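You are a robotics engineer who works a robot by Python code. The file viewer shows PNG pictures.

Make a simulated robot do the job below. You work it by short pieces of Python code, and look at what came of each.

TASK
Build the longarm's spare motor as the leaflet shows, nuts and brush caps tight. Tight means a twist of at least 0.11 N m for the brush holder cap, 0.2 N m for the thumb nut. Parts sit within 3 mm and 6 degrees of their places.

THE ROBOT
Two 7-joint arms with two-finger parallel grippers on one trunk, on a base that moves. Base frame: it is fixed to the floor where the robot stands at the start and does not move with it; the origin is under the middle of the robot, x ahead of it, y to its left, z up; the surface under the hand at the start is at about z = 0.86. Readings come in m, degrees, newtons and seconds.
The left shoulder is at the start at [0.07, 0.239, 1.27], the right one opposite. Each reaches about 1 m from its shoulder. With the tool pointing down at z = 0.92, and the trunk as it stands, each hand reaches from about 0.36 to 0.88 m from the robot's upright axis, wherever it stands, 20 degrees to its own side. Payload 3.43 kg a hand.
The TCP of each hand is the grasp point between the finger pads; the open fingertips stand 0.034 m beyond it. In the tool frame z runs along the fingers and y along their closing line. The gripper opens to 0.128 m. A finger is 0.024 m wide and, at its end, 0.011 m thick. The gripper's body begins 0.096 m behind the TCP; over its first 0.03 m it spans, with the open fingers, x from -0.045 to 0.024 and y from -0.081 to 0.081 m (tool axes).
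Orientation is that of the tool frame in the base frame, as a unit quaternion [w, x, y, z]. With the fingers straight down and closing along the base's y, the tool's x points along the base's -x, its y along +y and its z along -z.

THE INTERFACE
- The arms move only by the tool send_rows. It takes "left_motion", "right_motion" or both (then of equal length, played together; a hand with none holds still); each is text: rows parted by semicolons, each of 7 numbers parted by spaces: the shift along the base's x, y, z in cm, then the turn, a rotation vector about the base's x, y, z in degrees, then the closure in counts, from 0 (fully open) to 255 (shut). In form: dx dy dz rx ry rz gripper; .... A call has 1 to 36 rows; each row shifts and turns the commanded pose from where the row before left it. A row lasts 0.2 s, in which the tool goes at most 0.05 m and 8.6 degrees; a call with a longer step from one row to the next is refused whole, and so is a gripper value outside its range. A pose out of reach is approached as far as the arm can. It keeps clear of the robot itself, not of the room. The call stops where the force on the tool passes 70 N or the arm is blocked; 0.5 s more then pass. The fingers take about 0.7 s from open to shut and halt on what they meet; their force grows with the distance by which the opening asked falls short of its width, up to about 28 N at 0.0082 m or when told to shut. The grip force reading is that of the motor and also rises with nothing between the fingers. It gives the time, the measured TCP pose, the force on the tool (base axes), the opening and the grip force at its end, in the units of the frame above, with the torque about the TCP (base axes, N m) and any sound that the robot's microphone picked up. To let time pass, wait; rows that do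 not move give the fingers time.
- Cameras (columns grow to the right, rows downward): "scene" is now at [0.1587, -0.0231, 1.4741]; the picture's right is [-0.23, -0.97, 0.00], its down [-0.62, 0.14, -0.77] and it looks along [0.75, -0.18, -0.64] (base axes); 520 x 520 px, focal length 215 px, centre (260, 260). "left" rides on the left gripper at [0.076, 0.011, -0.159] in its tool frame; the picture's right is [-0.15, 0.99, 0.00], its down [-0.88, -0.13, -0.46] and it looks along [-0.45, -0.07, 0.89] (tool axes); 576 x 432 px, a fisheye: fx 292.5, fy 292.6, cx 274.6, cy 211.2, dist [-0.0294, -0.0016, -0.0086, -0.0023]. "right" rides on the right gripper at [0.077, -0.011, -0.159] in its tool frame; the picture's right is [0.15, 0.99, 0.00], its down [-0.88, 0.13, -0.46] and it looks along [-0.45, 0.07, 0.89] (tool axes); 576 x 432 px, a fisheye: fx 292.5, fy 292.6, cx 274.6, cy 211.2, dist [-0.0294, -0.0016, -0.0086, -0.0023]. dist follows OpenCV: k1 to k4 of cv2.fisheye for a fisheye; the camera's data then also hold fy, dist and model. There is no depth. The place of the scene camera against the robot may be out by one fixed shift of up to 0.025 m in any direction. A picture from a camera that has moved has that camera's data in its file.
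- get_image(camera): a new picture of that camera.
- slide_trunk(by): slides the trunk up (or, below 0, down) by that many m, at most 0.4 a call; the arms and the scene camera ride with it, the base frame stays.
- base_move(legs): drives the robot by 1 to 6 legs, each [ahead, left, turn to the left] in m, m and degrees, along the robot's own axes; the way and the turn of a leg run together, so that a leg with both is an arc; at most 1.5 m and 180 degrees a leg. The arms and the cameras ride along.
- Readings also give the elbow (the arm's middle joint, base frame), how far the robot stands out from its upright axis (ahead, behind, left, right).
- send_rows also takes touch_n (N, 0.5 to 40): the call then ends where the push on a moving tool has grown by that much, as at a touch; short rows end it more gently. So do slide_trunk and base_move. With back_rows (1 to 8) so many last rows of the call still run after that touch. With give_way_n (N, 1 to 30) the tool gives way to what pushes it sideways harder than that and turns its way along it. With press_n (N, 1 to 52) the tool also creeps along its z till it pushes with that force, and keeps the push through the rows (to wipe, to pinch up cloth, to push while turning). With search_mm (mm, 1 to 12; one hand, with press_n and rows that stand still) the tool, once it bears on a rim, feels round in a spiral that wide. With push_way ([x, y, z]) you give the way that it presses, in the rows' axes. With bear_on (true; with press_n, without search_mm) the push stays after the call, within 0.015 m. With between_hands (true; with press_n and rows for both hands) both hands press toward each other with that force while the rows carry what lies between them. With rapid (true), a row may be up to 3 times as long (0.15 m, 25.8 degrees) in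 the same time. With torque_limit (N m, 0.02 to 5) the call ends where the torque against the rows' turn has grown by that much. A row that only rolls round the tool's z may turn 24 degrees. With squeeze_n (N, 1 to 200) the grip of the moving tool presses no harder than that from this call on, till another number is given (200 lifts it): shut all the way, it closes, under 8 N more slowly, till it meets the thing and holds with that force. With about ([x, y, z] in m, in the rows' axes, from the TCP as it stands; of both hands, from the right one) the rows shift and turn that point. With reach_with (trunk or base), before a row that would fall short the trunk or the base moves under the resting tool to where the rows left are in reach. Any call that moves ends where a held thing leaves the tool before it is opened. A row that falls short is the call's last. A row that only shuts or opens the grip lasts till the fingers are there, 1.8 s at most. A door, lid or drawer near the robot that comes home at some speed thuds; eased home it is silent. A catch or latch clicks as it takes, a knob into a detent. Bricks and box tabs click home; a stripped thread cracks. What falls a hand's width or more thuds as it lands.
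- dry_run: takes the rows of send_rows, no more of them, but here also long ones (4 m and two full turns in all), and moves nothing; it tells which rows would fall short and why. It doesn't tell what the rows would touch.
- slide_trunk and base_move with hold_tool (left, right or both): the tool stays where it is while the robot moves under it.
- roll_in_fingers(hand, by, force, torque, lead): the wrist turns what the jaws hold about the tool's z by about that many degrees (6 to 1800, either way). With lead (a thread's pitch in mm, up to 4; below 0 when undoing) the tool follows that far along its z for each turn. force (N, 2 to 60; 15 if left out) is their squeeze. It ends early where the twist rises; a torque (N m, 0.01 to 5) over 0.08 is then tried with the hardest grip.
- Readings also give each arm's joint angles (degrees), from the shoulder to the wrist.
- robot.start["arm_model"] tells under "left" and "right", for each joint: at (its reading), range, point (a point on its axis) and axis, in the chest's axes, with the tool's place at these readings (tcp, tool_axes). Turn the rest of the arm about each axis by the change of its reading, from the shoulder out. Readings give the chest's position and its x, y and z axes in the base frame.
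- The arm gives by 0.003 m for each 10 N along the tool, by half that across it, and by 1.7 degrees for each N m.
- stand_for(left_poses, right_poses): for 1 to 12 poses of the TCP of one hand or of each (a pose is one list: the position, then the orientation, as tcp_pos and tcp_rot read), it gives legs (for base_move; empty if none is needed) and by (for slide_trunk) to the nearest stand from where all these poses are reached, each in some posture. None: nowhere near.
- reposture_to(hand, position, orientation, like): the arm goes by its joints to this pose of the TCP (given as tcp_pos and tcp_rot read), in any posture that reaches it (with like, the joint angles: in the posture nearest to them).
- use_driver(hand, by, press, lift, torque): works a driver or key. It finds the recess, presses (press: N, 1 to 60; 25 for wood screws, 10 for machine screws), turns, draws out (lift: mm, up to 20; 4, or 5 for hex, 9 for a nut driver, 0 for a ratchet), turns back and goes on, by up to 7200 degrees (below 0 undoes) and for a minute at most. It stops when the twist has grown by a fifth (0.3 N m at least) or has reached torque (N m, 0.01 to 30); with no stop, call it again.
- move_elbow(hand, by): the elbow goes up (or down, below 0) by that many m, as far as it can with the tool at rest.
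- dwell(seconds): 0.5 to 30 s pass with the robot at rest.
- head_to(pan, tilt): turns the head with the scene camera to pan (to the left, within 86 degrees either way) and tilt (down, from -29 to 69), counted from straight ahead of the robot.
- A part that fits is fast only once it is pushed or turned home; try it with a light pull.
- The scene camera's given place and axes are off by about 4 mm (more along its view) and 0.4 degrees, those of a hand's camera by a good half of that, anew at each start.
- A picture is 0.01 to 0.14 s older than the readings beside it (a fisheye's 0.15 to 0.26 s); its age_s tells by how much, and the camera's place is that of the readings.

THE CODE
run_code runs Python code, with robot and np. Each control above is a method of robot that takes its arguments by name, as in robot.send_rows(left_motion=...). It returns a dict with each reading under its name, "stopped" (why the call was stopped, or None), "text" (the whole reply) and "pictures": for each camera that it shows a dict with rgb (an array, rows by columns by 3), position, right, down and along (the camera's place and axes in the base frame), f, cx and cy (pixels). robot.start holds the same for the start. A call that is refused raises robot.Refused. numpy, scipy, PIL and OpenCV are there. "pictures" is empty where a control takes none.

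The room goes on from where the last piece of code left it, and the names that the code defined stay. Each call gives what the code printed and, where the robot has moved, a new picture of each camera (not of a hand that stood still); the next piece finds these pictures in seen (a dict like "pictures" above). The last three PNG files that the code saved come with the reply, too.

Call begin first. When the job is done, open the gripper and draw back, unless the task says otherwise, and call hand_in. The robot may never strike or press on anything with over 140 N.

Request:
begin()

```text
The code runs in /workdir/runs/start0.
time: 0.0
left_tcp_pos: [0.4943, 0.2831, 1.2907]
left_tcp_rot: [0.001, -0.001, 1.0, -0.001]
left_force: [0.4, -0.8, 0.6]
left_torque: [-0.01, 0.0, -0.01]
left_finger_gap: 0.1284
left_grasp_force: 0.0
left_joint angles: [119.5, 51.6, -86.9, 110.7, 117.2, -107.1, 63.9]
left_elbow: [0.3211, 0.5554, 1.4126]
right_tcp_pos: [0.5088, -0.1155, 1.2612]
right_tcp_rot: [-0.001, 0.0, 1.0, 0.0]
right_force: [-0.2, 0.4, 0.1]
right_torque: [0.01, -0.02, 0.01]
right_finger_gap: 0.1279
right_grasp_force: 0.1
right_joint angles: [123.7, 31.5, -97.9, 108.5, -59.9, 90.8, -104.8]
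right_elbow: [0.3915, -0.4343, 1.4782]
trunk travel left (down, up): [-0.75, 0.19]
robot x, y, heading: [0.0009, 0.0018, 0.1]
stands out: [0.557, 0.299, 0.629, 0.505]
chest position: [0.0053, 0.0012, 1.2698]
chest axes: [[1.0, 0.0, -0.0038], [0.0, 1.0, -0.0006], [0.0038, 0.0006, 1.0]]
head pan, tilt: [-13.1, 39.3]
at 0 s; pictures: scene, right, left
```

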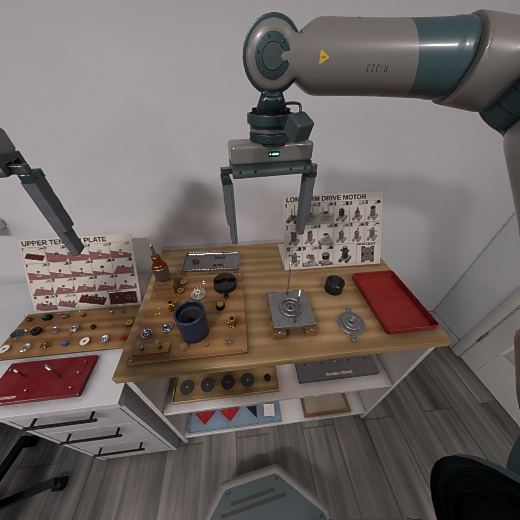

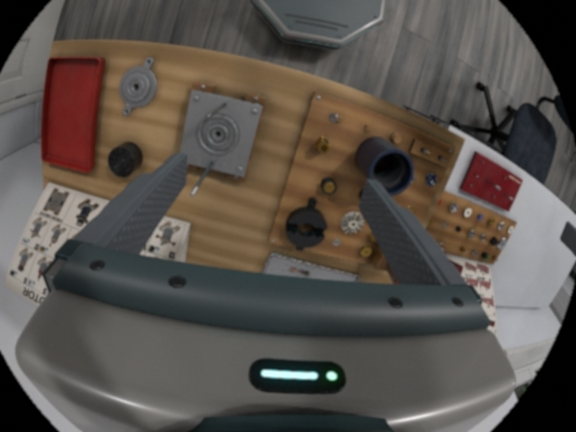

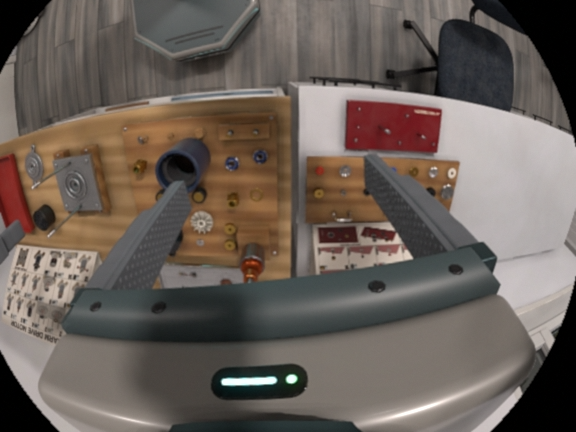

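```python
import numpy as np, cv2, time
from PIL import Image
print(robot.start.keys())
print(robot.start['arm_model'])
for k,v in robot.start['pictures'].items():
    print(k,{a:(b if a!='rgb' else b.shape) for a,b in v.items()})
print([m for m in dir(robot) if not m.startswith('_')])
im=robot.start['pictures']['scene']['rgb']
Image.fromarray(im[170:400,110:460]).resize((1400,920),Image.LANCZOS).save('a.png')
```

```text
dict_keys(['stopped', 'text', 'time', 'left_tcp_pos', 'left_tcp_rot', 'left_force', 'left_torque', 'left_finger_gap', 'left_grasp_force', 'left_joint angles', 'left_elbow', 'right_tcp_pos', 'right_tcp_rot', 'right_force', 'right_torque', 'right_finger_gap', 'right_grasp_force', 'right_joint angles', 'right_elbow', 'trunk travel left (down, up)', 'robot x, y, heading', 'stands out', 'chest position', 'chest axes', 'head pan, tilt', 'pictures', 'arm_model'])
{'left': {'at': [119.48, 51.58, -86.88, 110.73, 117.2, -107.12, 63.9], 'range': [[-66.0, 170.0], [-23.0, 147.0], [-147.0, 147.0], [2.0, 144.0], [-164.0, 164.0], [-115.0, 115.0], [-172.0, 172.0]], 'point': [[0.0652, 0.1625, 0.0007], [0.0652, 0.2386, 0.0008], [0.1346, 0.3393, 0.0404], [0.3177, 0.5539, 0.147], [0.3869, 0.4783, 0.1935], [0.4829, 0.2819, 0.2615], [0.4833, 0.2819, 0.2065]], 'axis': [[0.0, -1.0, -0.0006], [-0.4954, -0.0006, 0.8687], [-0.5398, -0.7833, -0.3083], [0.5316, -0.0333, -0.8463], [-0.4193, 0.8578, -0.2971], [-0.8975, -0.4409, -0.0064], [-0.007, -0.0003, 1.0]], 'slides': [False, False, False, False, False, False, False], 'tcp': [0.4846, 0.282, 0.0255], 'tool_axes': [[-1.0, -0.0012, -0.007], [-0.0012, 1.0, 0.0003], [0.007, 0.0003, -1.0]]}, 'right': {'at': [123.68, 31.49, -97.86, 108.51, -59.93, 90.77, -104.77], 'range': [[-66.0, 170.0], [-23.0, 147.0], [-147.0, 147.0], [2.0, 144.0],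 [-164.0, 164.0], [-115.0, 115.0], [-172.0, 172.0]], 'point': [[0.0652, -0.1641, 0.0005], [0.0652, -0.2402, 0.0005], [0.1561, -0.3074, 0.0615], [0.3849, -0.4366, 0.2098], [0.4395, -0.3399, 0.228], [0.4978, -0.1186, 0.2316], [0.4982, -0.1186, 0.1766]], 'axis': [[0.0, -1.0, -0.0006], [0.5577, 0.0005, -0.83], [0.7078, -0.5227, 0.4753], [-0.4932, 0.1161, 0.8621], [0.2549, 0.9668, 0.0156], [-0.9669, 0.255, -0.0062], [0.0066, 0.0006, -1.0]], 'slides': [False, False, False, False, False, False, False], 'tcp': [0.4994, -0.1185, -0.0044], 'tool_axes': [[-1.0, 0.0001, -0.0066], [0.0001, 1.0, 0.0006], [0.0066, 0.0006, -1.0]]}}
scene {'position': array([ 0.1587, -0.0231,  1.4741]), 'right': array([-0.2268, -0.9739,  0.0015]), 'down': array([-0.6192,  0.143 , -0.7721]), 'along': array([ 0.7518, -0.176 , -0.6355]), 'f': 215.2, 'cx': 260.0, 'cy': 260.0, 'age_s': 0.024, 'rgb': (520, 520, 3)}
right {'position': array([ 0.4328, -0.1284,  1.4205]), 'right': array([-1.458e-01,  9.893e-01, -2.000e-04]), 'down': array([0.8806, 0.1298, 0.4556]), 'along': array([ 0.4508,  0.0662, -0.8902]), 'f': 292.5, 'cx': 274.6, 'cy': 211.2, 'fy': 292.6, 'dist': array([-0.0294, -0.0016, -0.0086, -0.0023]), 'model': 'fisheye', 'age_s': 0.202, 'rgb': (432, 576, 3)}
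left {'position': array([0.4186, 0.2952, 1.4495]), 'right': array([ 0.1449,  0.9894, -0.    ]), 'down': array([ 0.8801, -0.1288,  0.4568]), 'along': array([ 0.452 , -0.0662, -0.8895]), 'f': 292.5, 'cx': 274.6, 'cy': 211.2, 'fy': 292.6, 'dist': array([-0.0294, -0.0016, -0.0086, -0.0023]), 'model': 'fisheye', 'age_s': 0.171, 'rgb': (432, 576, 3)}
['Refused', 'start']
at 0 s; pictures: a.png
```

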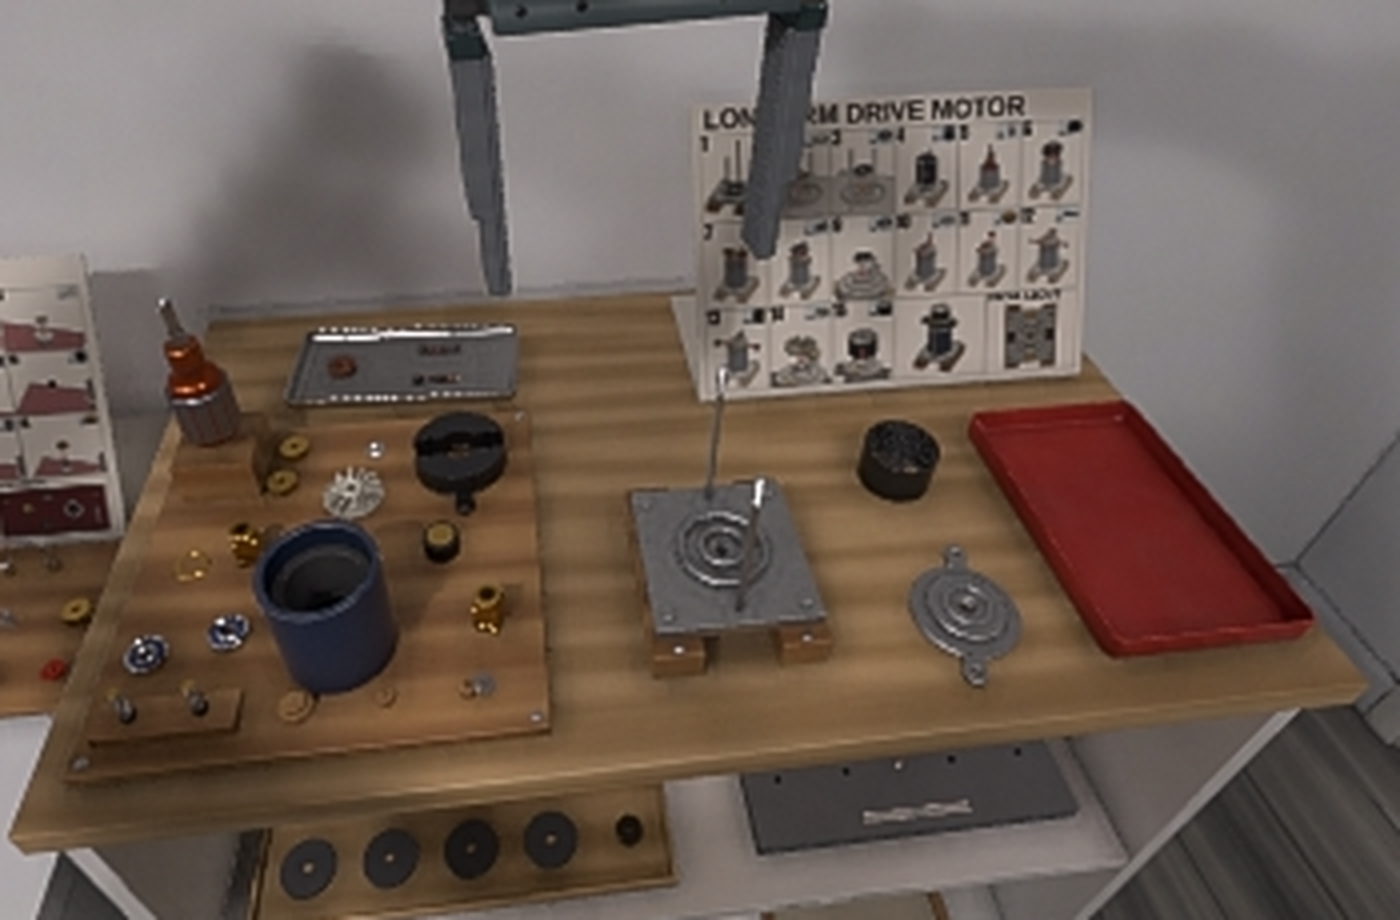

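```python
from scipy.spatial.transform import Rotation as Rot
import pickle, os
def q2R(q): return Rot.from_quat([q[1],q[2],q[3],q[0]]).as_matrix()
def R2q(R):
    x,y,z,w=Rot.from_matrix(R).as_quat(); return [w,x,y,z]
def camR(c):
    M=np.array([c['right'],c['down'],c['along']]).T
    U,S,Vt=np.linalg.svd(M); return U@Vt
def ray(c,u,v):
    u=np.asarray(u,float); v=np.asarray(v,float)
    if c.get('model')=='fisheye':
        x=(u-c['cx'])/c['f']; y=(v-c['cy'])/c['fy']; td=np.hypot(x,y); th=td.copy(); k=c['dist']
        for i in range(12):
            t2=th*th
            f=th*(1+k[0]*t2+k[1]*t2**2+k[2]*t2**3+k[3]*t2**4)-td
            df=1+3*k[0]*t2+5*k[1]*t2**2+7*k[2]*t2**3+9*k[3]*t2**4
            th=th-f/df
        s=np.sin(th)/np.maximum(td,1e-9)
        d=np.stack([x*s,y*s,np.cos(th)],-1)
    else:
        d=np.stack([(u-c['cx'])/c['f'],(v-c['cy'])/c['f'],np.ones_like(u)],-1); d/=np.linalg.norm(d,axis=-1,keepdims=True)
    return d@camR(c).T
def proj(c,P):
    p=(np.asarray(P,float)-c['position'])@camR(c)
    if c.get('model')=='fisheye':
        r=np.hypot(p[...,0],p[...,1]); th=np.arctan2(r,p[...,2]); k=c['dist']; t2=th*th
        td=th*(1+k[0]*t2+k[1]*t2**2+k[2]*t2**3+k[3]*t2**4); s=td/np.maximum(r,1e-9)
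        return np.stack([c['cx']+c['f']*p[...,0]*s,c['cy']+c['fy']*p[...,1]*s],-1)
    return np.stack([c['cx']+c['f']*p[...,0]/p[...,2],c['cy']+c['f']*p[...,1]/p[...,2]],-1)
def onz(c,u,v,z):
    d=ray(c,u,v); return c['position']+d*((z-c['position'][2])/d[...,2])[...,None]
def tri(obs):
    A=np.zeros((3,3)); b=np.zeros(3)
    for c,u,v in obs:
        d=ray(c,u,v); M=np.eye(3)-np.outer(d,d); A+=M; b+=M@c['position']
    P=np.linalg.solve(A,b)
    return P,[np.round(proj(c,P)-[u,v],1) for c,u,v in obs]
np.set_printoptions(precision=4,suppress=True,linewidth=160)
S0=robot.start['pictures']
sc=S0['scene']
for n,(u,v) in dict(lfl=(285,269),lfr=(380,264),fix=(290,307),tFL=(113,380),tFR=(450,342),can=(192,335),cap=(335,290),endb=(351,322)).items():
    print(n,onz(sc,u,v,0.86))
print(tri([(sc,290,307),(S0['right'],218,133),(S0['left'],76,184)]))
print(tri([(sc,351.5,321),(S0['right'],138,86),(S0['left'],34,164)]))
print(onz(sc,284,195,1.02),onz(sc,383,192,1.02))
```

```text
lfl [ 0.8022 -0.2836  0.86  ]
lfr [ 0.7395 -0.701   0.86  ]
fix [ 0.6055 -0.2374  0.86  ]
tFL [0.4818 0.3044 0.86  ]
tFR [ 0.3675 -0.6723  0.86  ]
can [0.571  0.1001 0.86  ]
cap [ 0.6436 -0.4329  0.86  ]
endb [ 0.5007 -0.4147  0.86  ]
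(array([ 0.5548, -0.2119,  0.9134]), [array([-0.8,  3.3]), array([0.3, 2.6]), array([-2.5,  2.3])])
(array([ 0.4764, -0.3892,  0.8842]), [array([-1.5,  4.5]), array([-0.1,  1.1]), array([-2.7,  3.8])])
[ 1.1903 -0.3933  1.02  ] [ 1.1093 -0.9273  1.02  ]
at 0 s; pictures: none, as the robot has not moved
```

```python
ST={'r':robot.start}
GR={'left':0,'right':0}
LOG=[]
def upd(r):
    if 'left_tcp_pos' in r: ST['r']=r
    return r
def pose(h):
    r=ST['r']; return np.array(r[h+'_tcp_pos'],float), q2R(r[h+'_tcp_rot'])
def Rz(a): return Rot.from_euler('z',a,degrees=True).as_matrix()
def Ry(a): return Rot.from_euler('y',a,degrees=True).as_matrix()
def Rx(a): return Rot.from_euler('x',a,degrees=True).as_matrix()
D0=np.diag([-1.,1,-1])
def Rd(yaw=0,tilt=0): return Rz(yaw)@Ry(-tilt)@D0   # tilt>0: fingers lean forward
def fmt(rows): return '; '.join(' '.join('%.4f'%x for x in r[:6])+' %d'%int(round(r[6])) for r in rows)
def mkrows(p0,R0,p1,R1,g,step=0.035,rstep=7.0,nmin=1):
    dp=np.asarray(p1)-p0; rv=Rot.from_matrix(R1@R0.T).as_rotvec(degrees=True)
    n=int(max(nmin,np.ceil(np.linalg.norm(dp)/step),np.ceil(np.linalg.norm(rv)/rstep)))
    return [list(dp*100/n)+list(rv/n)+[g] for i in range(n)]
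def brief(r,h):
    return '%s t=%.1f p=%s F=%s T=%s gap=%.4f gf=%.1f stop=%s'%(h,r['time'],np.array(r[h+'_tcp_pos']),np.array(r[h+'_force']),np.array(r[h+'_torque']),r[h+'_finger_gap'],r[h+'_grasp_force'],r['stopped'])
def send(h,rows,quiet=False,**kw):
    for i in range(0,len(rows),36):
        r=upd(robot.send_rows(**{h+'_motion':fmt(rows[i:i+36])},**kw))
        GR[h]=rows[min(i+35,len(rows)-1)][6]
        if r['stopped']: break
    if not quiet or r['stopped']: print(brief(r,h))
    for l in r['text'].split('\n'):
        if 'sound' in l or 'heard' in l or 'short' in l: print('   !',l)
    return r
def move(h,p=None,R=None,g=None,step=0.035,rstep=7.0,quiet=False,**kw):
    p0,R0=pose(h)
    if p is None: p=p0
    if R is None: R=R0
    if g is None: g=GR[h]
    return send(h,mkrows(p0,R0,p,R,g,step,rstep),quiet=quiet,**kw)
def dry(h,p,R):
    p0,R0=pose(h)
    rows=mkrows(p0,R0,p,R,GR[h],0.06,12)
    r=robot.dry_run(**{h+'_motion':fmt(rows)}); print(r['text']); return r
PICS=[]
def snap(cam):
    r=robot.get_image(camera=cam); upd(r); c=r['pictures'][cam]
    c['idx']=len(PICS); c['cam']=cam
    if cam!='scene': c['tcp']=pose(cam)
    PICS.append(c); return c
def save(im,name='a.png',s=1):
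    im=Image.fromarray(np.ascontiguousarray(im))
    if s!=1: im=im.resize((int(im.width*s),int(im.height*s)),Image.LANCZOS)
    im.save(name)
print(tri([(sc,285,269),(S0['right'],190,221),(S0['left'],100,252)]))
print(tri([(sc,380,264),(S0['right'],47,183)]))
print(tri([(S0['right'],218,133),(S0['left'],76,184)]))
r=robot.get_image(camera='right'); print(r['text']); print(r.keys())
dry('right',[0.55,-0.40,1.15],Rd(-10,35))
```

```text
(array([ 0.775 , -0.2705,  0.8678]), [array([-0.8,  3.3]), array([-0.1,  4. ]), array([-2.5,  1.3])])
(array([ 0.6996, -0.655 ,  0.9024]), [array([ 0.1, -0.1]), array([ 0.2, -0. ])])
(array([ 0.5542, -0.2155,  0.8975]), [array([-0. ,  0.3]), array([-0. , -0.2])])
taken
dict_keys(['stopped', 'text', 'taken', 'pictures'])
every row is in reach
at 0 s; pictures: scene
```

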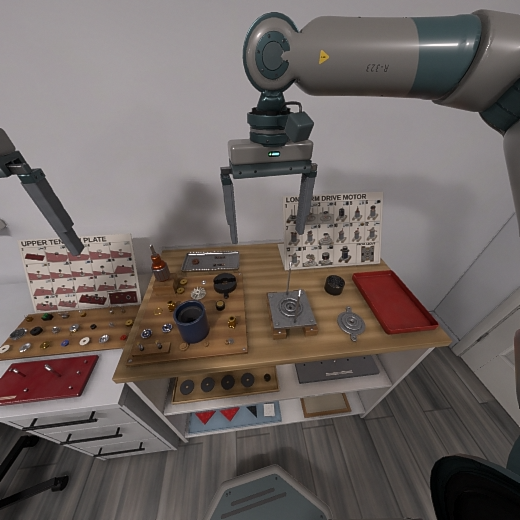

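```python
r=move('right',[0.55,-0.43,1.17],Rd(-9,45))
print(r['text']); print(r['pictures'].keys())
c=snap('right'); save(c['rgb'][::-1,::-1],'a.png',2)
```

```text
right t=2.7 p=[ 0.5495 -0.4309  1.1714] F=[ 0.6  0.7 -0.6] T=[ 0.02 -0.01  0.01] gap=0.1279 gf=0.1 stop=None
time: 2.7
left_tcp_pos: [0.4959, 0.283, 1.2913]
left_tcp_rot: [0.0, -0.001, 1.0, 0.0]
left_force: [-0.3, 0.3, 1.4]
left_torque: [-0.04, 0.0, 0.06]
left_finger_gap: 0.1284
left_grasp_force: 0.1
left_joint angles: [119.2, 51.6, -87.0, 110.7, 117.0, -106.9, 63.7]
left_elbow: [0.3228, 0.5527, 1.4168]
right_tcp_pos: [0.5495, -0.4309, 1.1714]
right_tcp_rot: [0.381, 0.07, 0.921, -0.03]
right_force: [0.6, 0.7, -0.6]
right_torque: [0.02, -0.01, 0.01]
right_finger_gap: 0.1279
right_grasp_force: 0.1
right_joint angles: [117.0, 81.4, -106.2, 135.7, -120.6, 74.7, -113.1]
right_elbow: [0.1586, -0.6565, 1.3076]
right joints allow a turn about the tool's z of: [280.0, -60.0]
trunk travel left (down, up): [-0.75, 0.19]
robot x, y, heading: [0.0009, 0.0018, 0.1]
stands out: [0.593, 0.299, 0.628, 0.734]
chest position: [0.0044, -0.0021, 1.2722]
chest axes: [[1.0, 0.0001, -0.0031], [-0.0001, 1.0, 0.0004], [0.0031, -0.0004, 1.0]]
head pan, tilt: [-13.1, 39.3]
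dict_keys([])
at 3 s; pictures: scene, right, a.png
```

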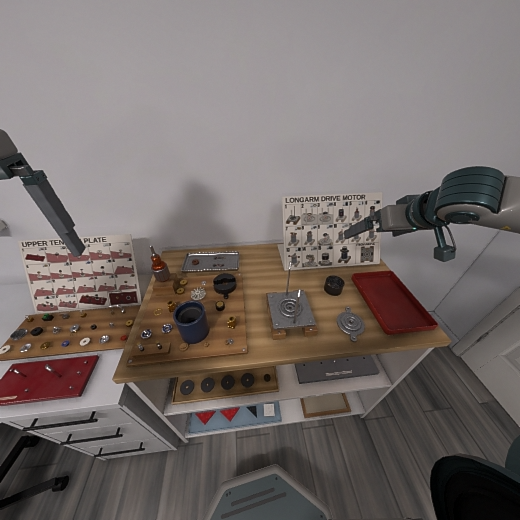

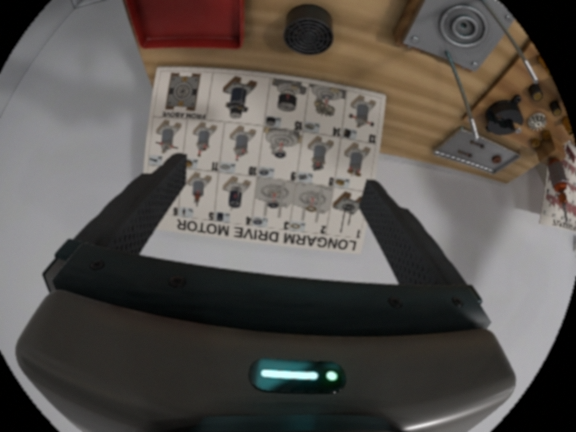

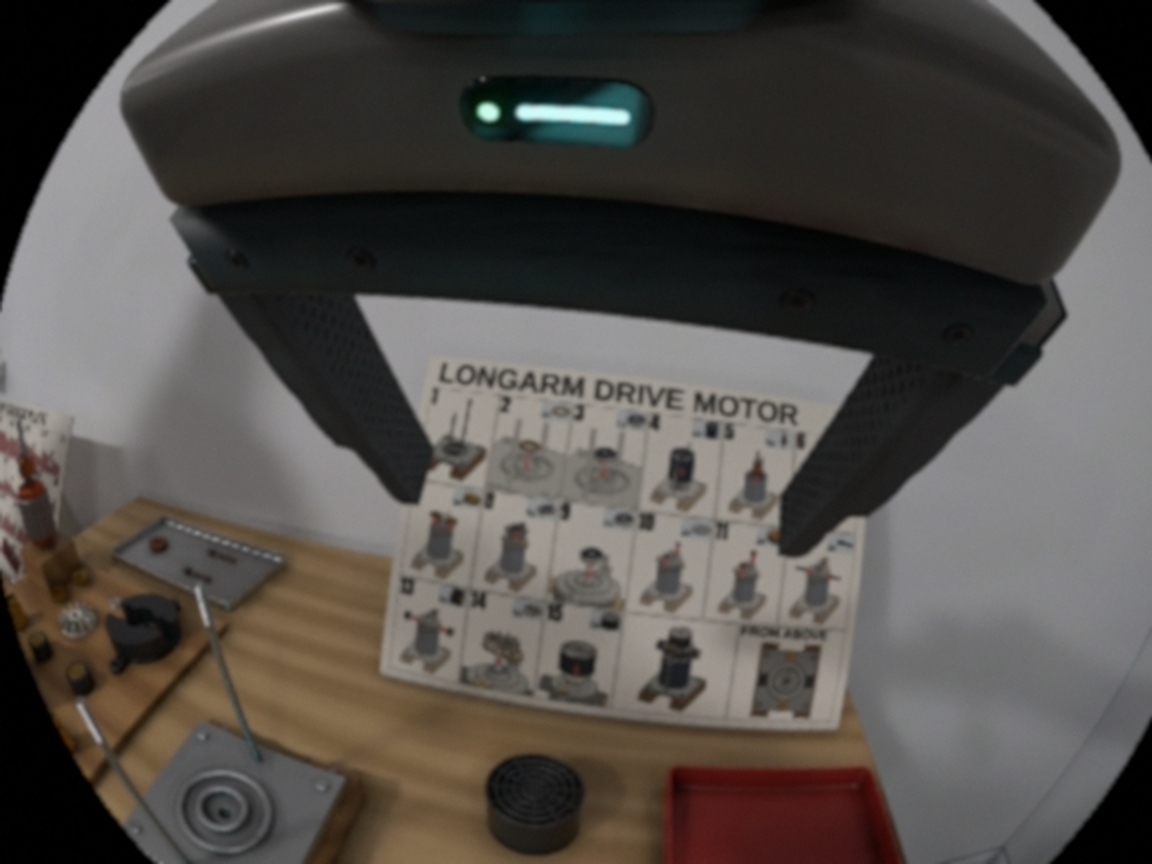

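```python
c1=PICS[-1]
r=move('right',[0.53,-0.50,1.08],Rd(-9,60))
c2=snap('right'); save(c2['rgb'],'a.png',2)
```

```text
right t=5.0 p=[ 0.5279 -0.5024  1.0776] F=[0.4 0.1 0.7] T=[ 0.   -0.03 -0.01] gap=0.1279 gf=0.1 stop=None
at 5 s; pictures: scene, right, a.png
```

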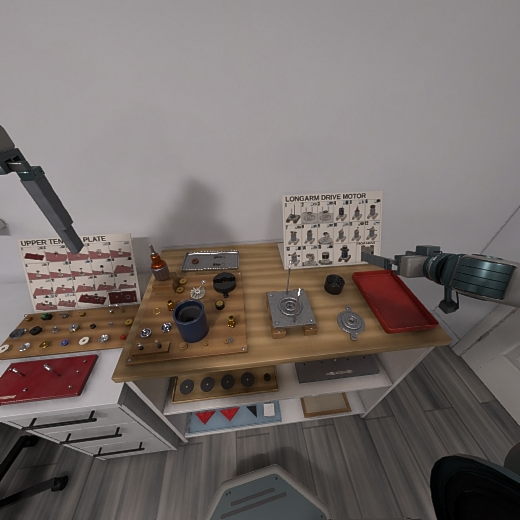

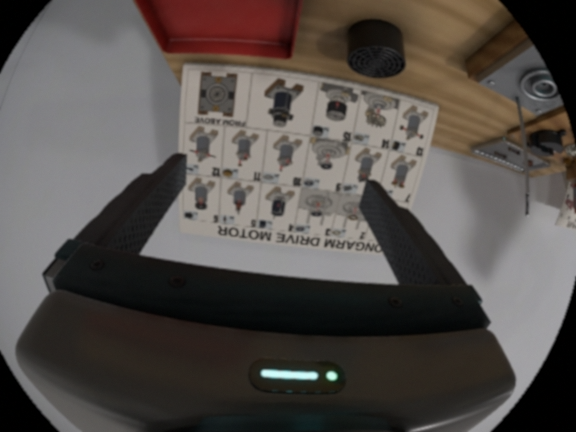

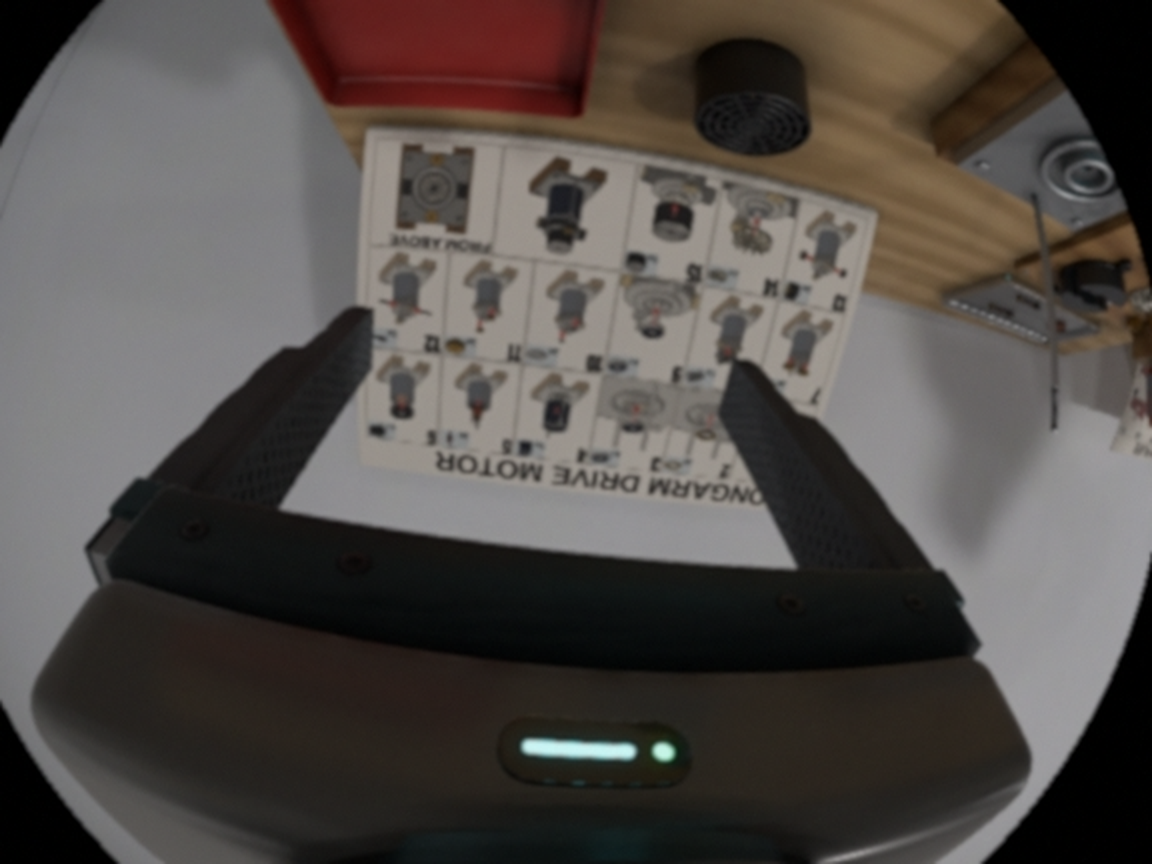

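```python
def f1(u,v): return (c1,575.75-u/2,431.75-v/2)
def f2(u,v): return (c2,u/2-.25,v/2-.25)
BL=tri([f1(381,674),f2(877,211),(S0['right'],190,221)]);print(BL)
BR=tri([f1(839,728),f2(367,129),(S0['right'],47,183)]);print(BR)
TM=tri([f1(797,424),f2(436,453),(sc,366.5,198.5)]);print(TM)
TM2=tri([f1(797,424),f2(436,453)]);print(TM2)
T9=tri([f1(592,555),f2(653,331)]);print(T9)
T4=tri([f1(712,430),f2(525,449)]);print(T4)
ex=BR[0]-BL[0]; W=np.linalg.norm(ex); ex/=W
v=TM2[0]-BL[0]; ey=v-ex*(v@ex); print(W,np.linalg.norm(ey)); ey/=np.linalg.norm(ey); en=np.cross(ex,ey); print(ex,ey,en)
print((T9[0]-BL[0])@en,(T4[0]-BL[0])@en)
```

```text
(array([ 0.7692, -0.2723,  0.8611]), [array([ 0.6, -0.8]), array([-0.6,  0.5]), array([-0.1,  0.3])])
(array([ 0.7185, -0.6909,  0.8621]), [array([-0.1,  0.1]), array([-1.9,  1.8]), array([ 1.3, -0.5])])
(array([ 0.8817, -0.6401,  1.1023]), [array([-0.1,  2.4]), array([-1.4,  0.1]), array([-0.8,  1.2])])
(array([ 0.8659, -0.6333,  1.1016]), [array([ 0.3, -0.1]), array([-0.3,  0.1])])
(array([ 0.8191, -0.4547,  0.9817]), [array([ 0.7, -0.3]), array([-0.8,  0.3])])
(array([ 0.8654, -0.5528,  1.0884]), [array([ 0.5, -0.2]), array([-0.5,  0.2])])
0.42173541987141255 0.2772952985919256
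[-0.1202 -0.9927  0.0023] [ 0.4991 -0.0584  0.8646] [-0.8582  0.1051  0.5025]
-0.0013864042977054926 0.0021662818818300876
at 5 s; pictures: none, as the robot has not moved
```

```python
L0=BL[0].copy(); Lx,Ly,Ln=ex.copy(),ey.copy(),en.copy()
RL=np.array([-Ly,-Lx,-Ln]).T; print(np.linalg.det(RL),RL,Rd(-7,60))
def lp(a,b,d): return L0+a*Lx+b*Ly+d*Ln
def rect(c,a0,a1,b0,b1,res=0.0003):
    A,B=np.meshgrid(np.arange(a0,a1,res),np.arange(b1,b0,-res))
    P=L0+A[...,None]*Lx+B[...,None]*Ly
    uv=proj(c,P).astype(np.float32)
    return cv2.remap(c['rgb'],uv[...,0],uv[...,1],cv2.INTER_CUBIC)
LP=[]
r=move('right',lp(0.30,0.24,0.10),RL)
r=move('right',lp(0.30,0.24,0.062),RL,step=0.015)
c=snap('right'); LP.append(c); save(rect(c,0.15,0.43,0.05,0.3,0.00025))
```

```text
1.0 [[-0.4991  0.1202  0.8582]
 [ 0.0584  0.9927 -0.1051]
 [-0.8646 -0.0023 -0.5025]] [[-0.4963  0.1219  0.8596]
 [ 0.0609  0.9925 -0.1055]
 [-0.866   0.     -0.5   ]]
right t=7.3 p=[ 0.7678 -0.5717  1.1209] F=[0.  0.3 0.7] T=[-0.02 -0.02 -0.02] gap=0.1279 gf=0.1 stop=None
right t=8.7 p=[ 0.7998 -0.5782  1.1005] F=[ 0.4 -0.3 -0.7] T=[0.01 0.   0.03] gap=0.1279 gf=0.1 stop=None
at 9 s; pictures: scene, right, a.png
```

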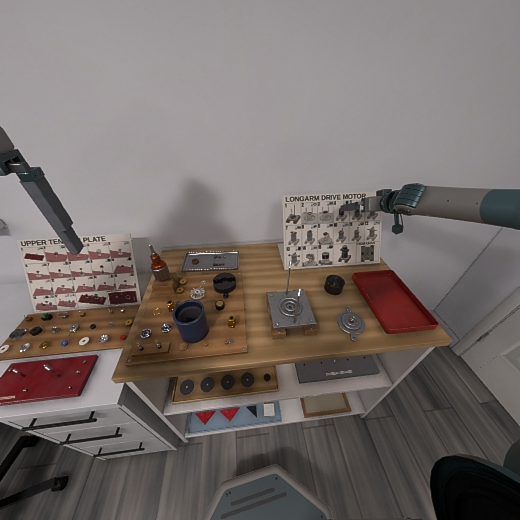

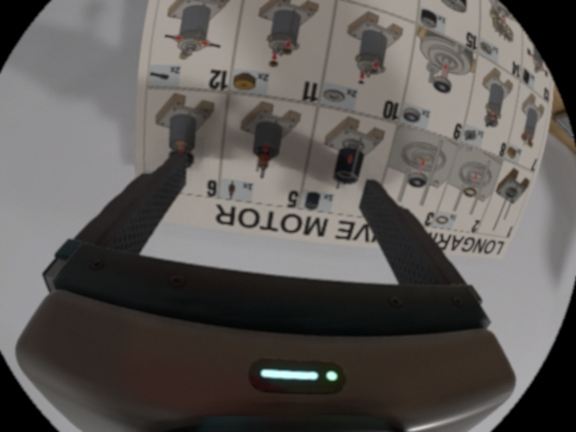

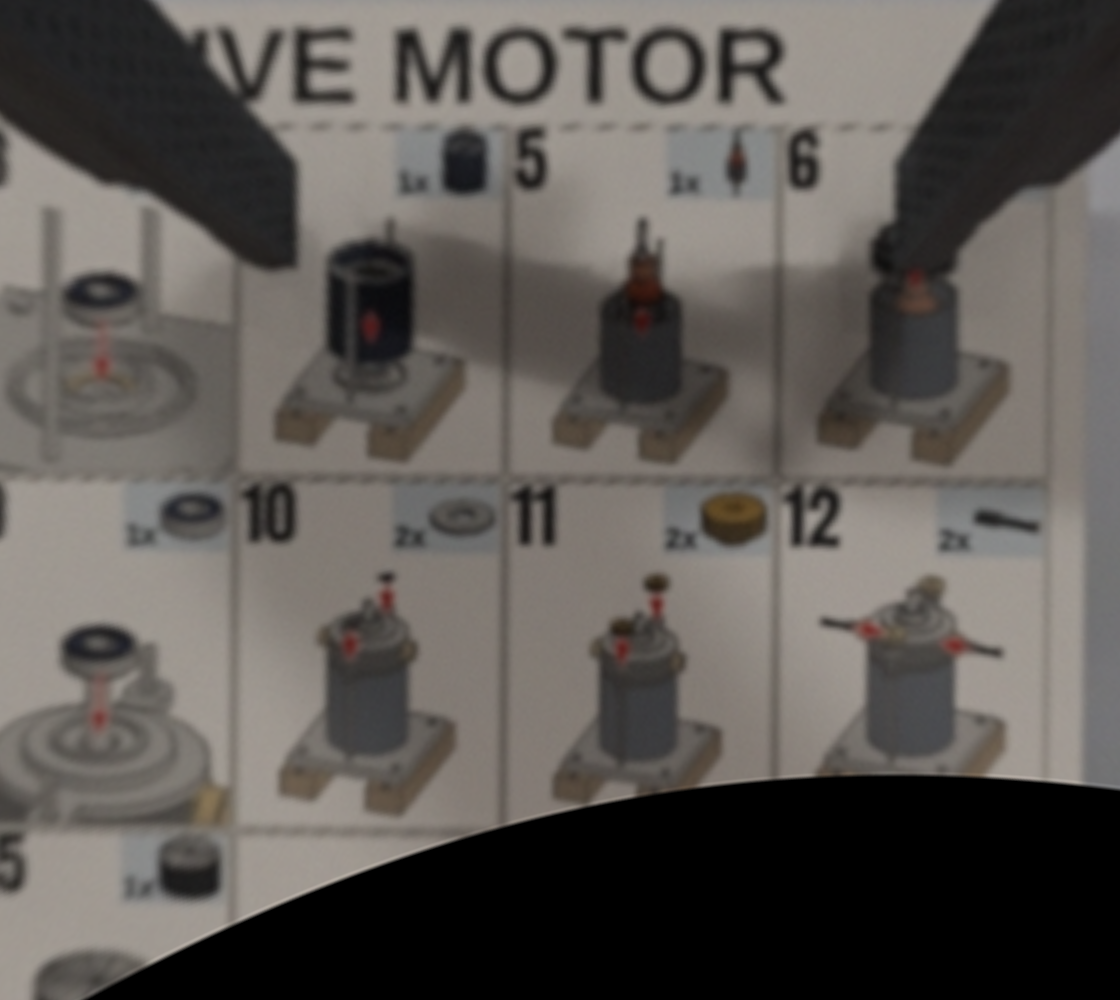

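```python
for b,aa in ((0.285,(0.36,0.29,0.22,0.15,0.09)),(0.205,(0.10,0.15,0.22,0.29,0.36)),(0.125,(0.36,0.29,0.22,0.15,0.11))):
    for a in aa:
        r=move('right',lp(a,b,0.058),RL,step=0.03,quiet=True)
        if r['stopped']: raise SystemExit
        robot.dwell(seconds=0.5)
        c=snap('right'); c['ab']=(a,b); LP.append(c)
print(brief(r,'right'))
r=move('right',lp(0.2,0.22,0.15),RL)
def cell(i,j,res=0.00015):
    a0=0.007+0.0675*j; b1=0.268-0.088*i
    best=min(LP[1:],key=lambda c:np.hypot(c['ab'][0]-(a0+0.034),(c['ab'][1]-0.06)-(b1-0.044)))
    return rect(best,a0-0.001,a0+0.0685,b1-0.089,b1+0.001,res)
for i in range(3):
    ims=[cell(i,j) for j in range(6)]
    h=min(x.shape[0] for x in ims); w=min(x.shape[1] for x in ims); ims=[x[:h,:w] for x in ims]
    im=np.vstack([np.hstack(ims[:3]),np.hstack(ims[3:])]).astype(np.float32)
    bl=cv2.GaussianBlur(im,(0,0),6); im=np.clip((im+1.0*(im-bl))*1.5,0,255).astype(np.uint8)
    save(im,'row%d.png'%i)
```

```text
right t=33.6 p=[ 0.7688 -0.3831  0.9999] F=[-0.3  0.1  0.2] T=[0.01 0.   0.  ] gap=0.1279 gf=0.0 stop=None
right t=35.9 p=[ 0.7258 -0.4665  1.1268] F=[ 0.   0.2 -0.6] T=[ 0.04 -0.01  0.03] gap=0.1279 gf=0.0 stop=None
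at 36 s; pictures: scene, right, row0.png, row1.png, row2.png
```

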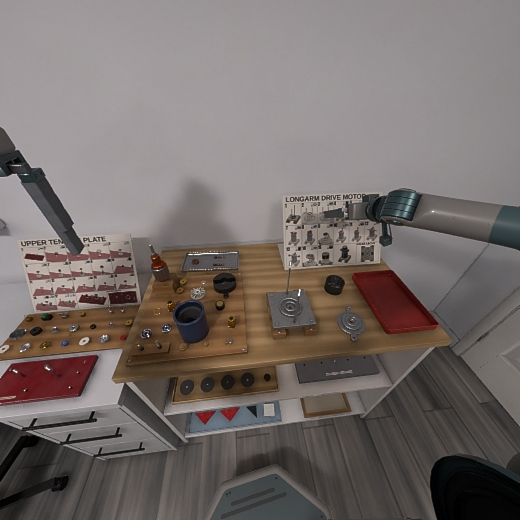

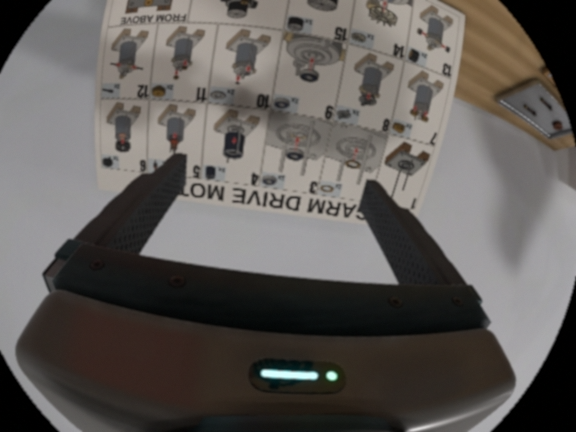

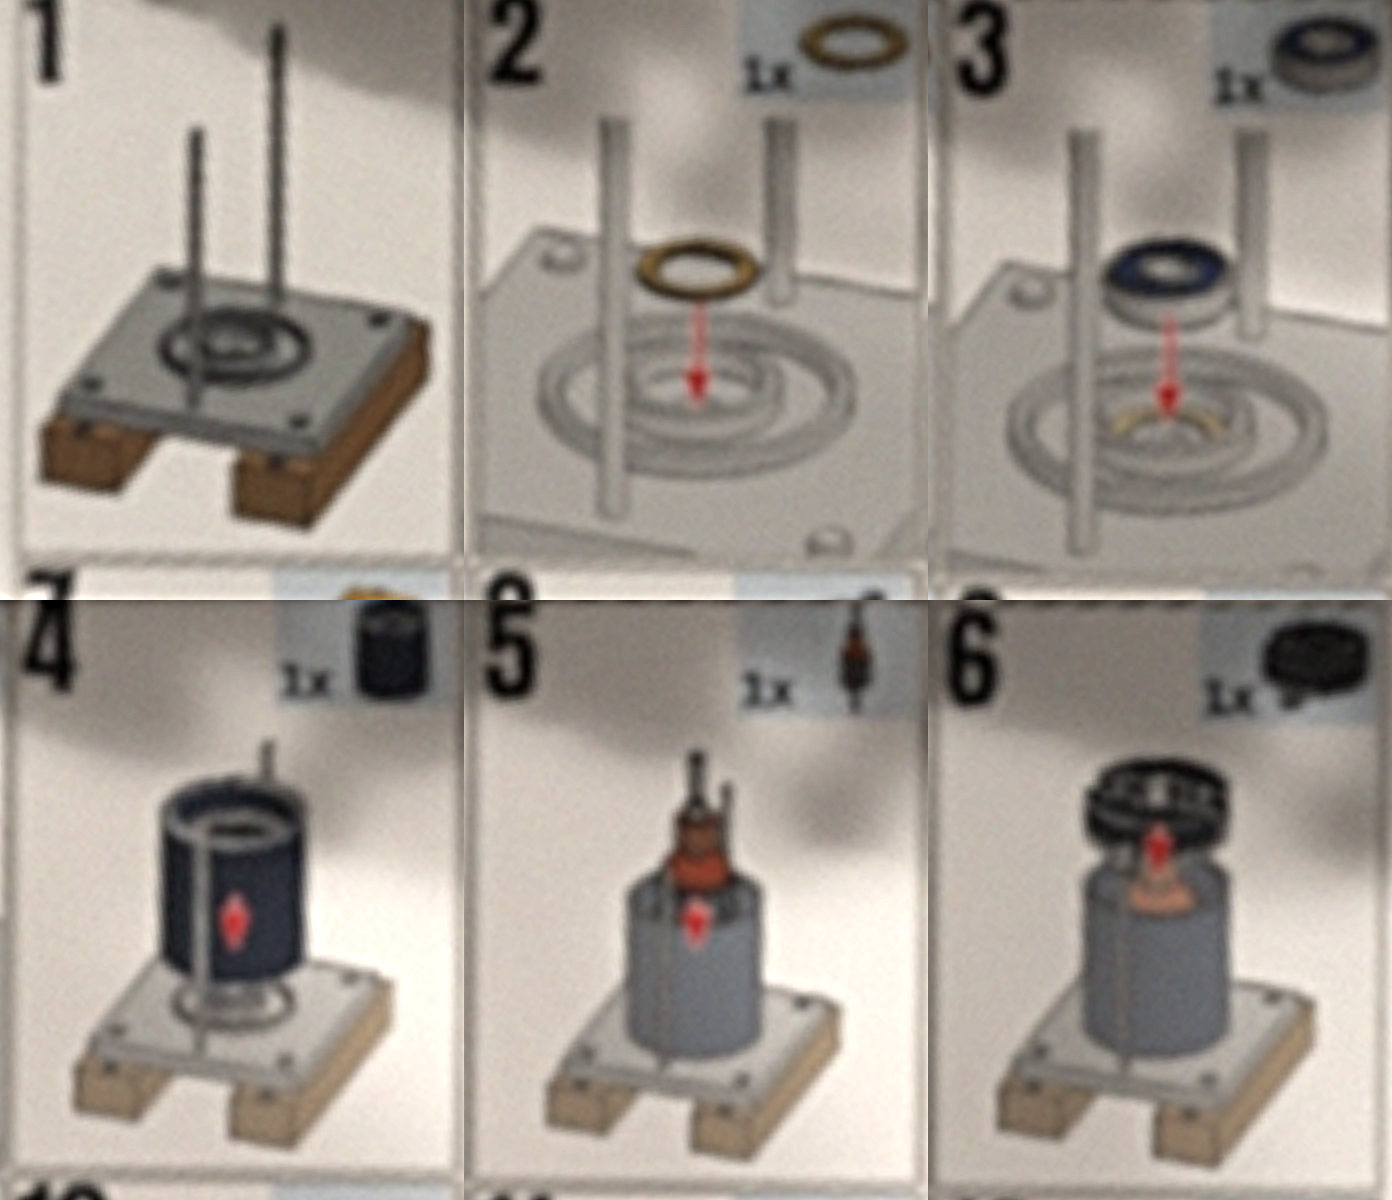

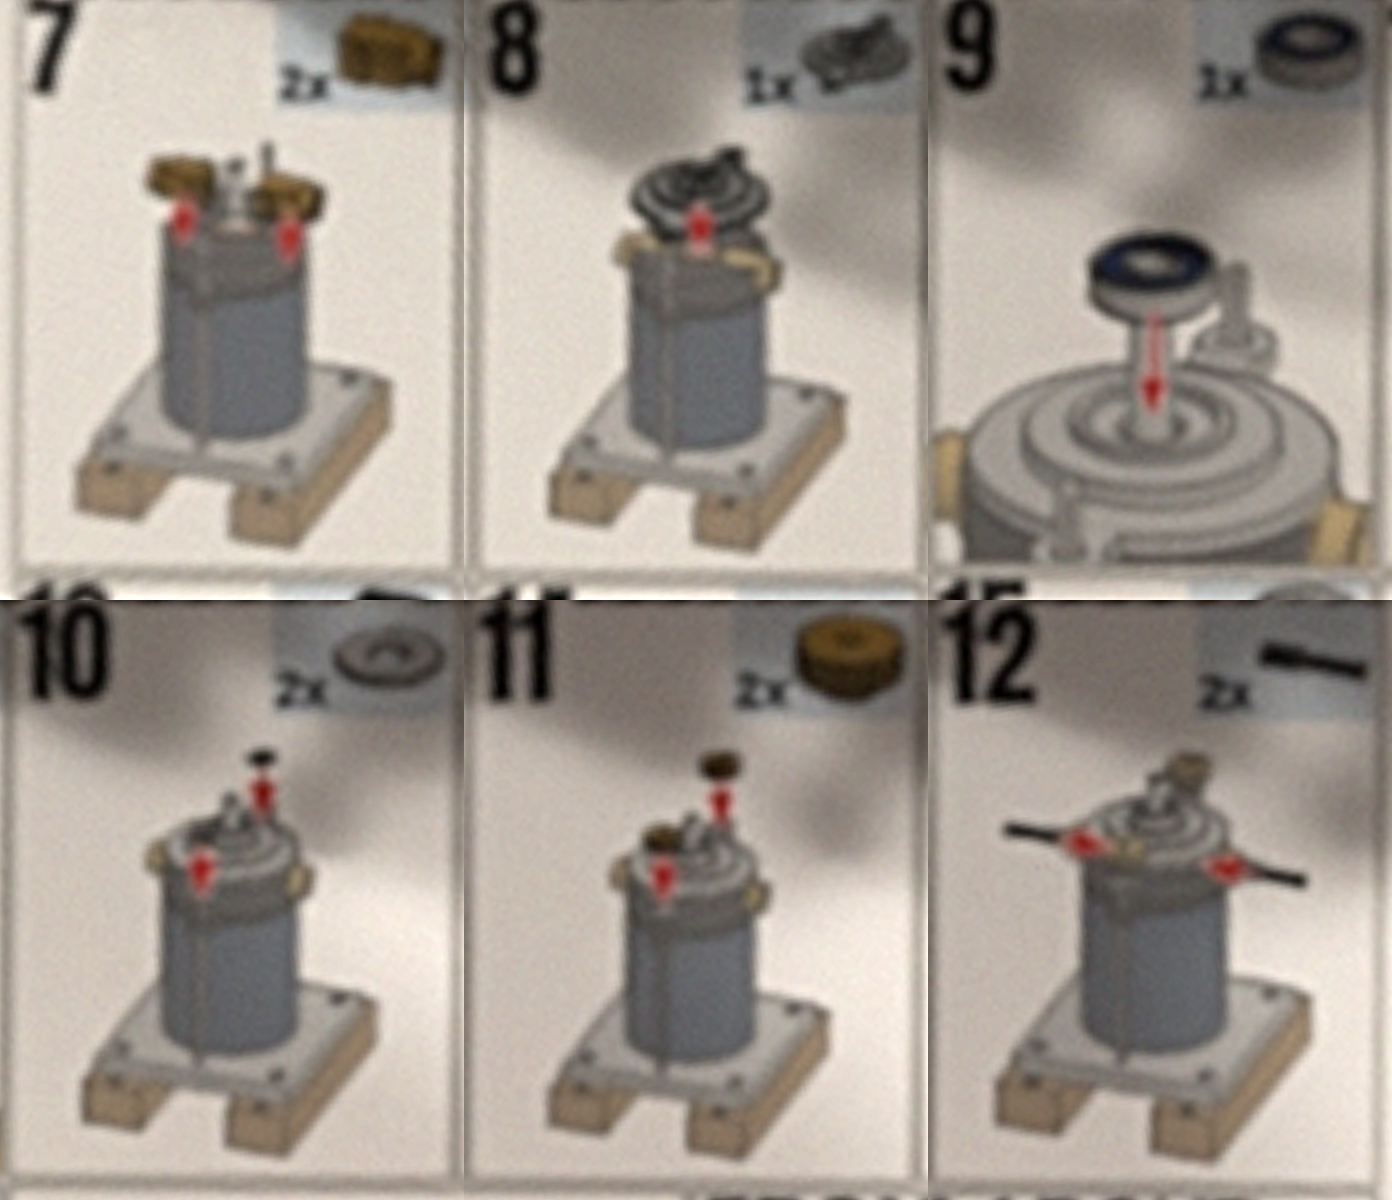

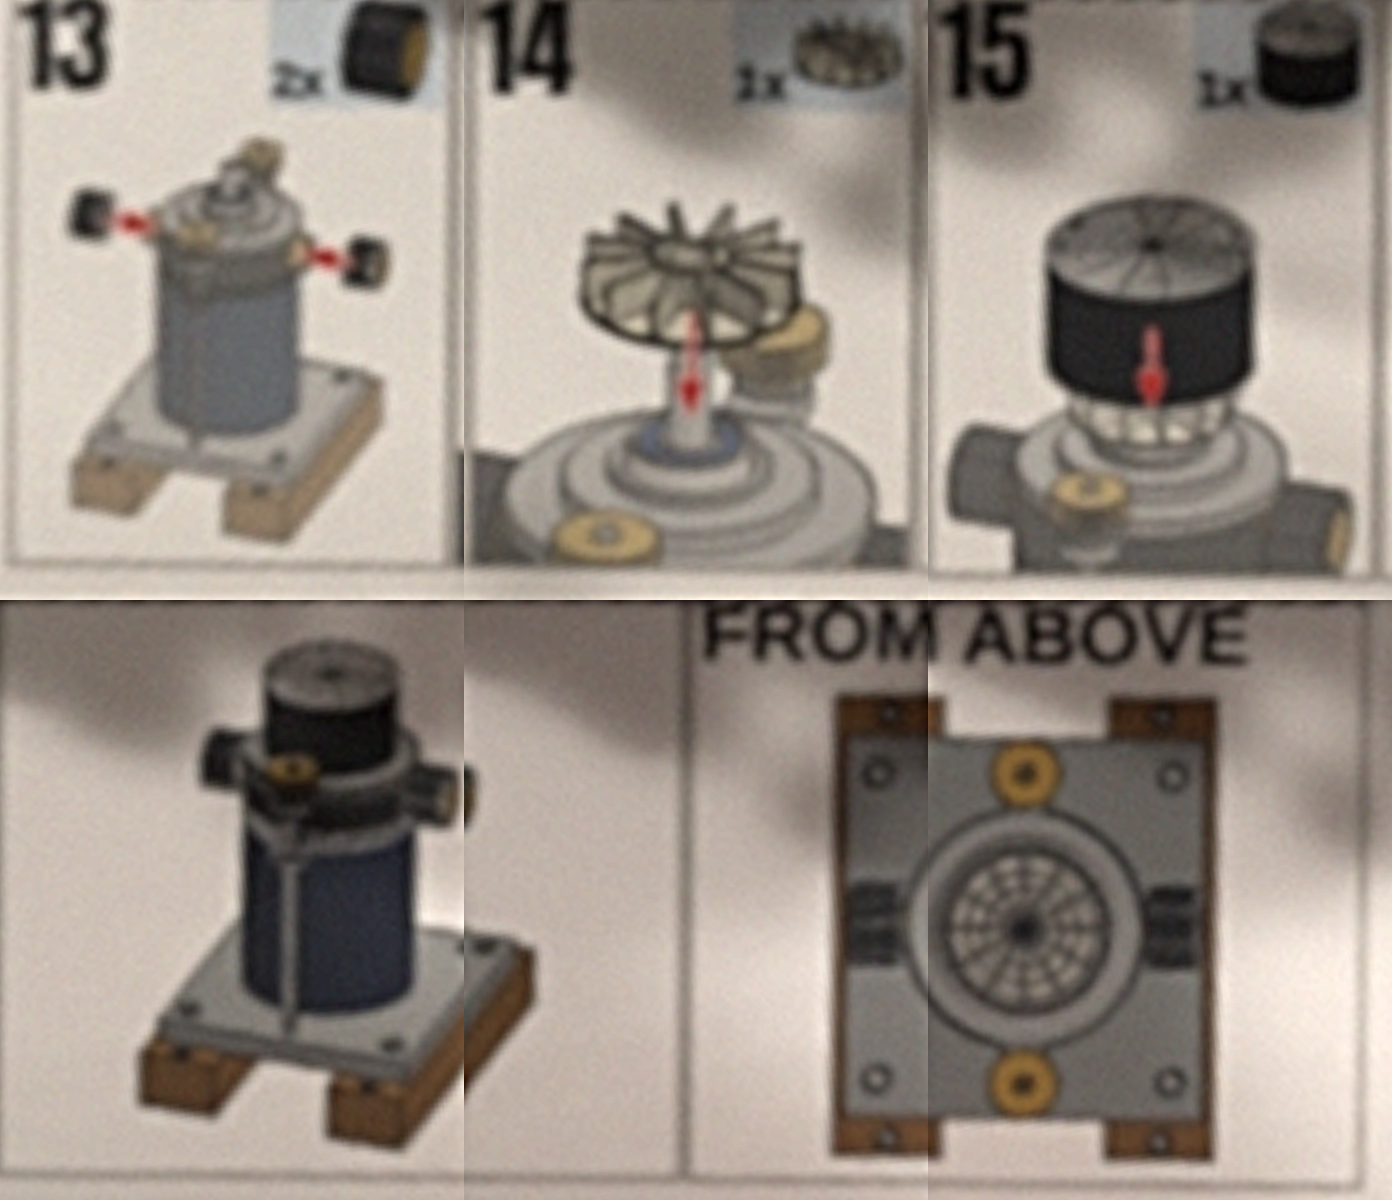

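```python
r=move('right',[0.52,-0.45,1.15],Rd(0,0))
r=move('left',[0.62,0.10,1.13],Rd(0,0))
robot.dwell(seconds=0.5)
c=snap('left'); save(c['rgb'][:300][::-1,::-1],'a.png',2.5)
c=snap('right'); save(c['rgb'][:300][::-1,::-1],'b.png',2.5)
```

```text
right t=38.4 p=[ 0.5201 -0.4508  1.1501] F=[-0.3  0.8  0.1] T=[-0.01  0.01 -0.01] gap=0.1279 gf=0.1 stop=None
left t=41.3 p=[0.6172 0.1    1.1308] F=[-1.1 -0.2  0.5] T=[ 0.02 -0.04  0.02] gap=0.1284 gf=0.0 stop=None
at 42 s; pictures: scene, right, left, a.png, b.png
```

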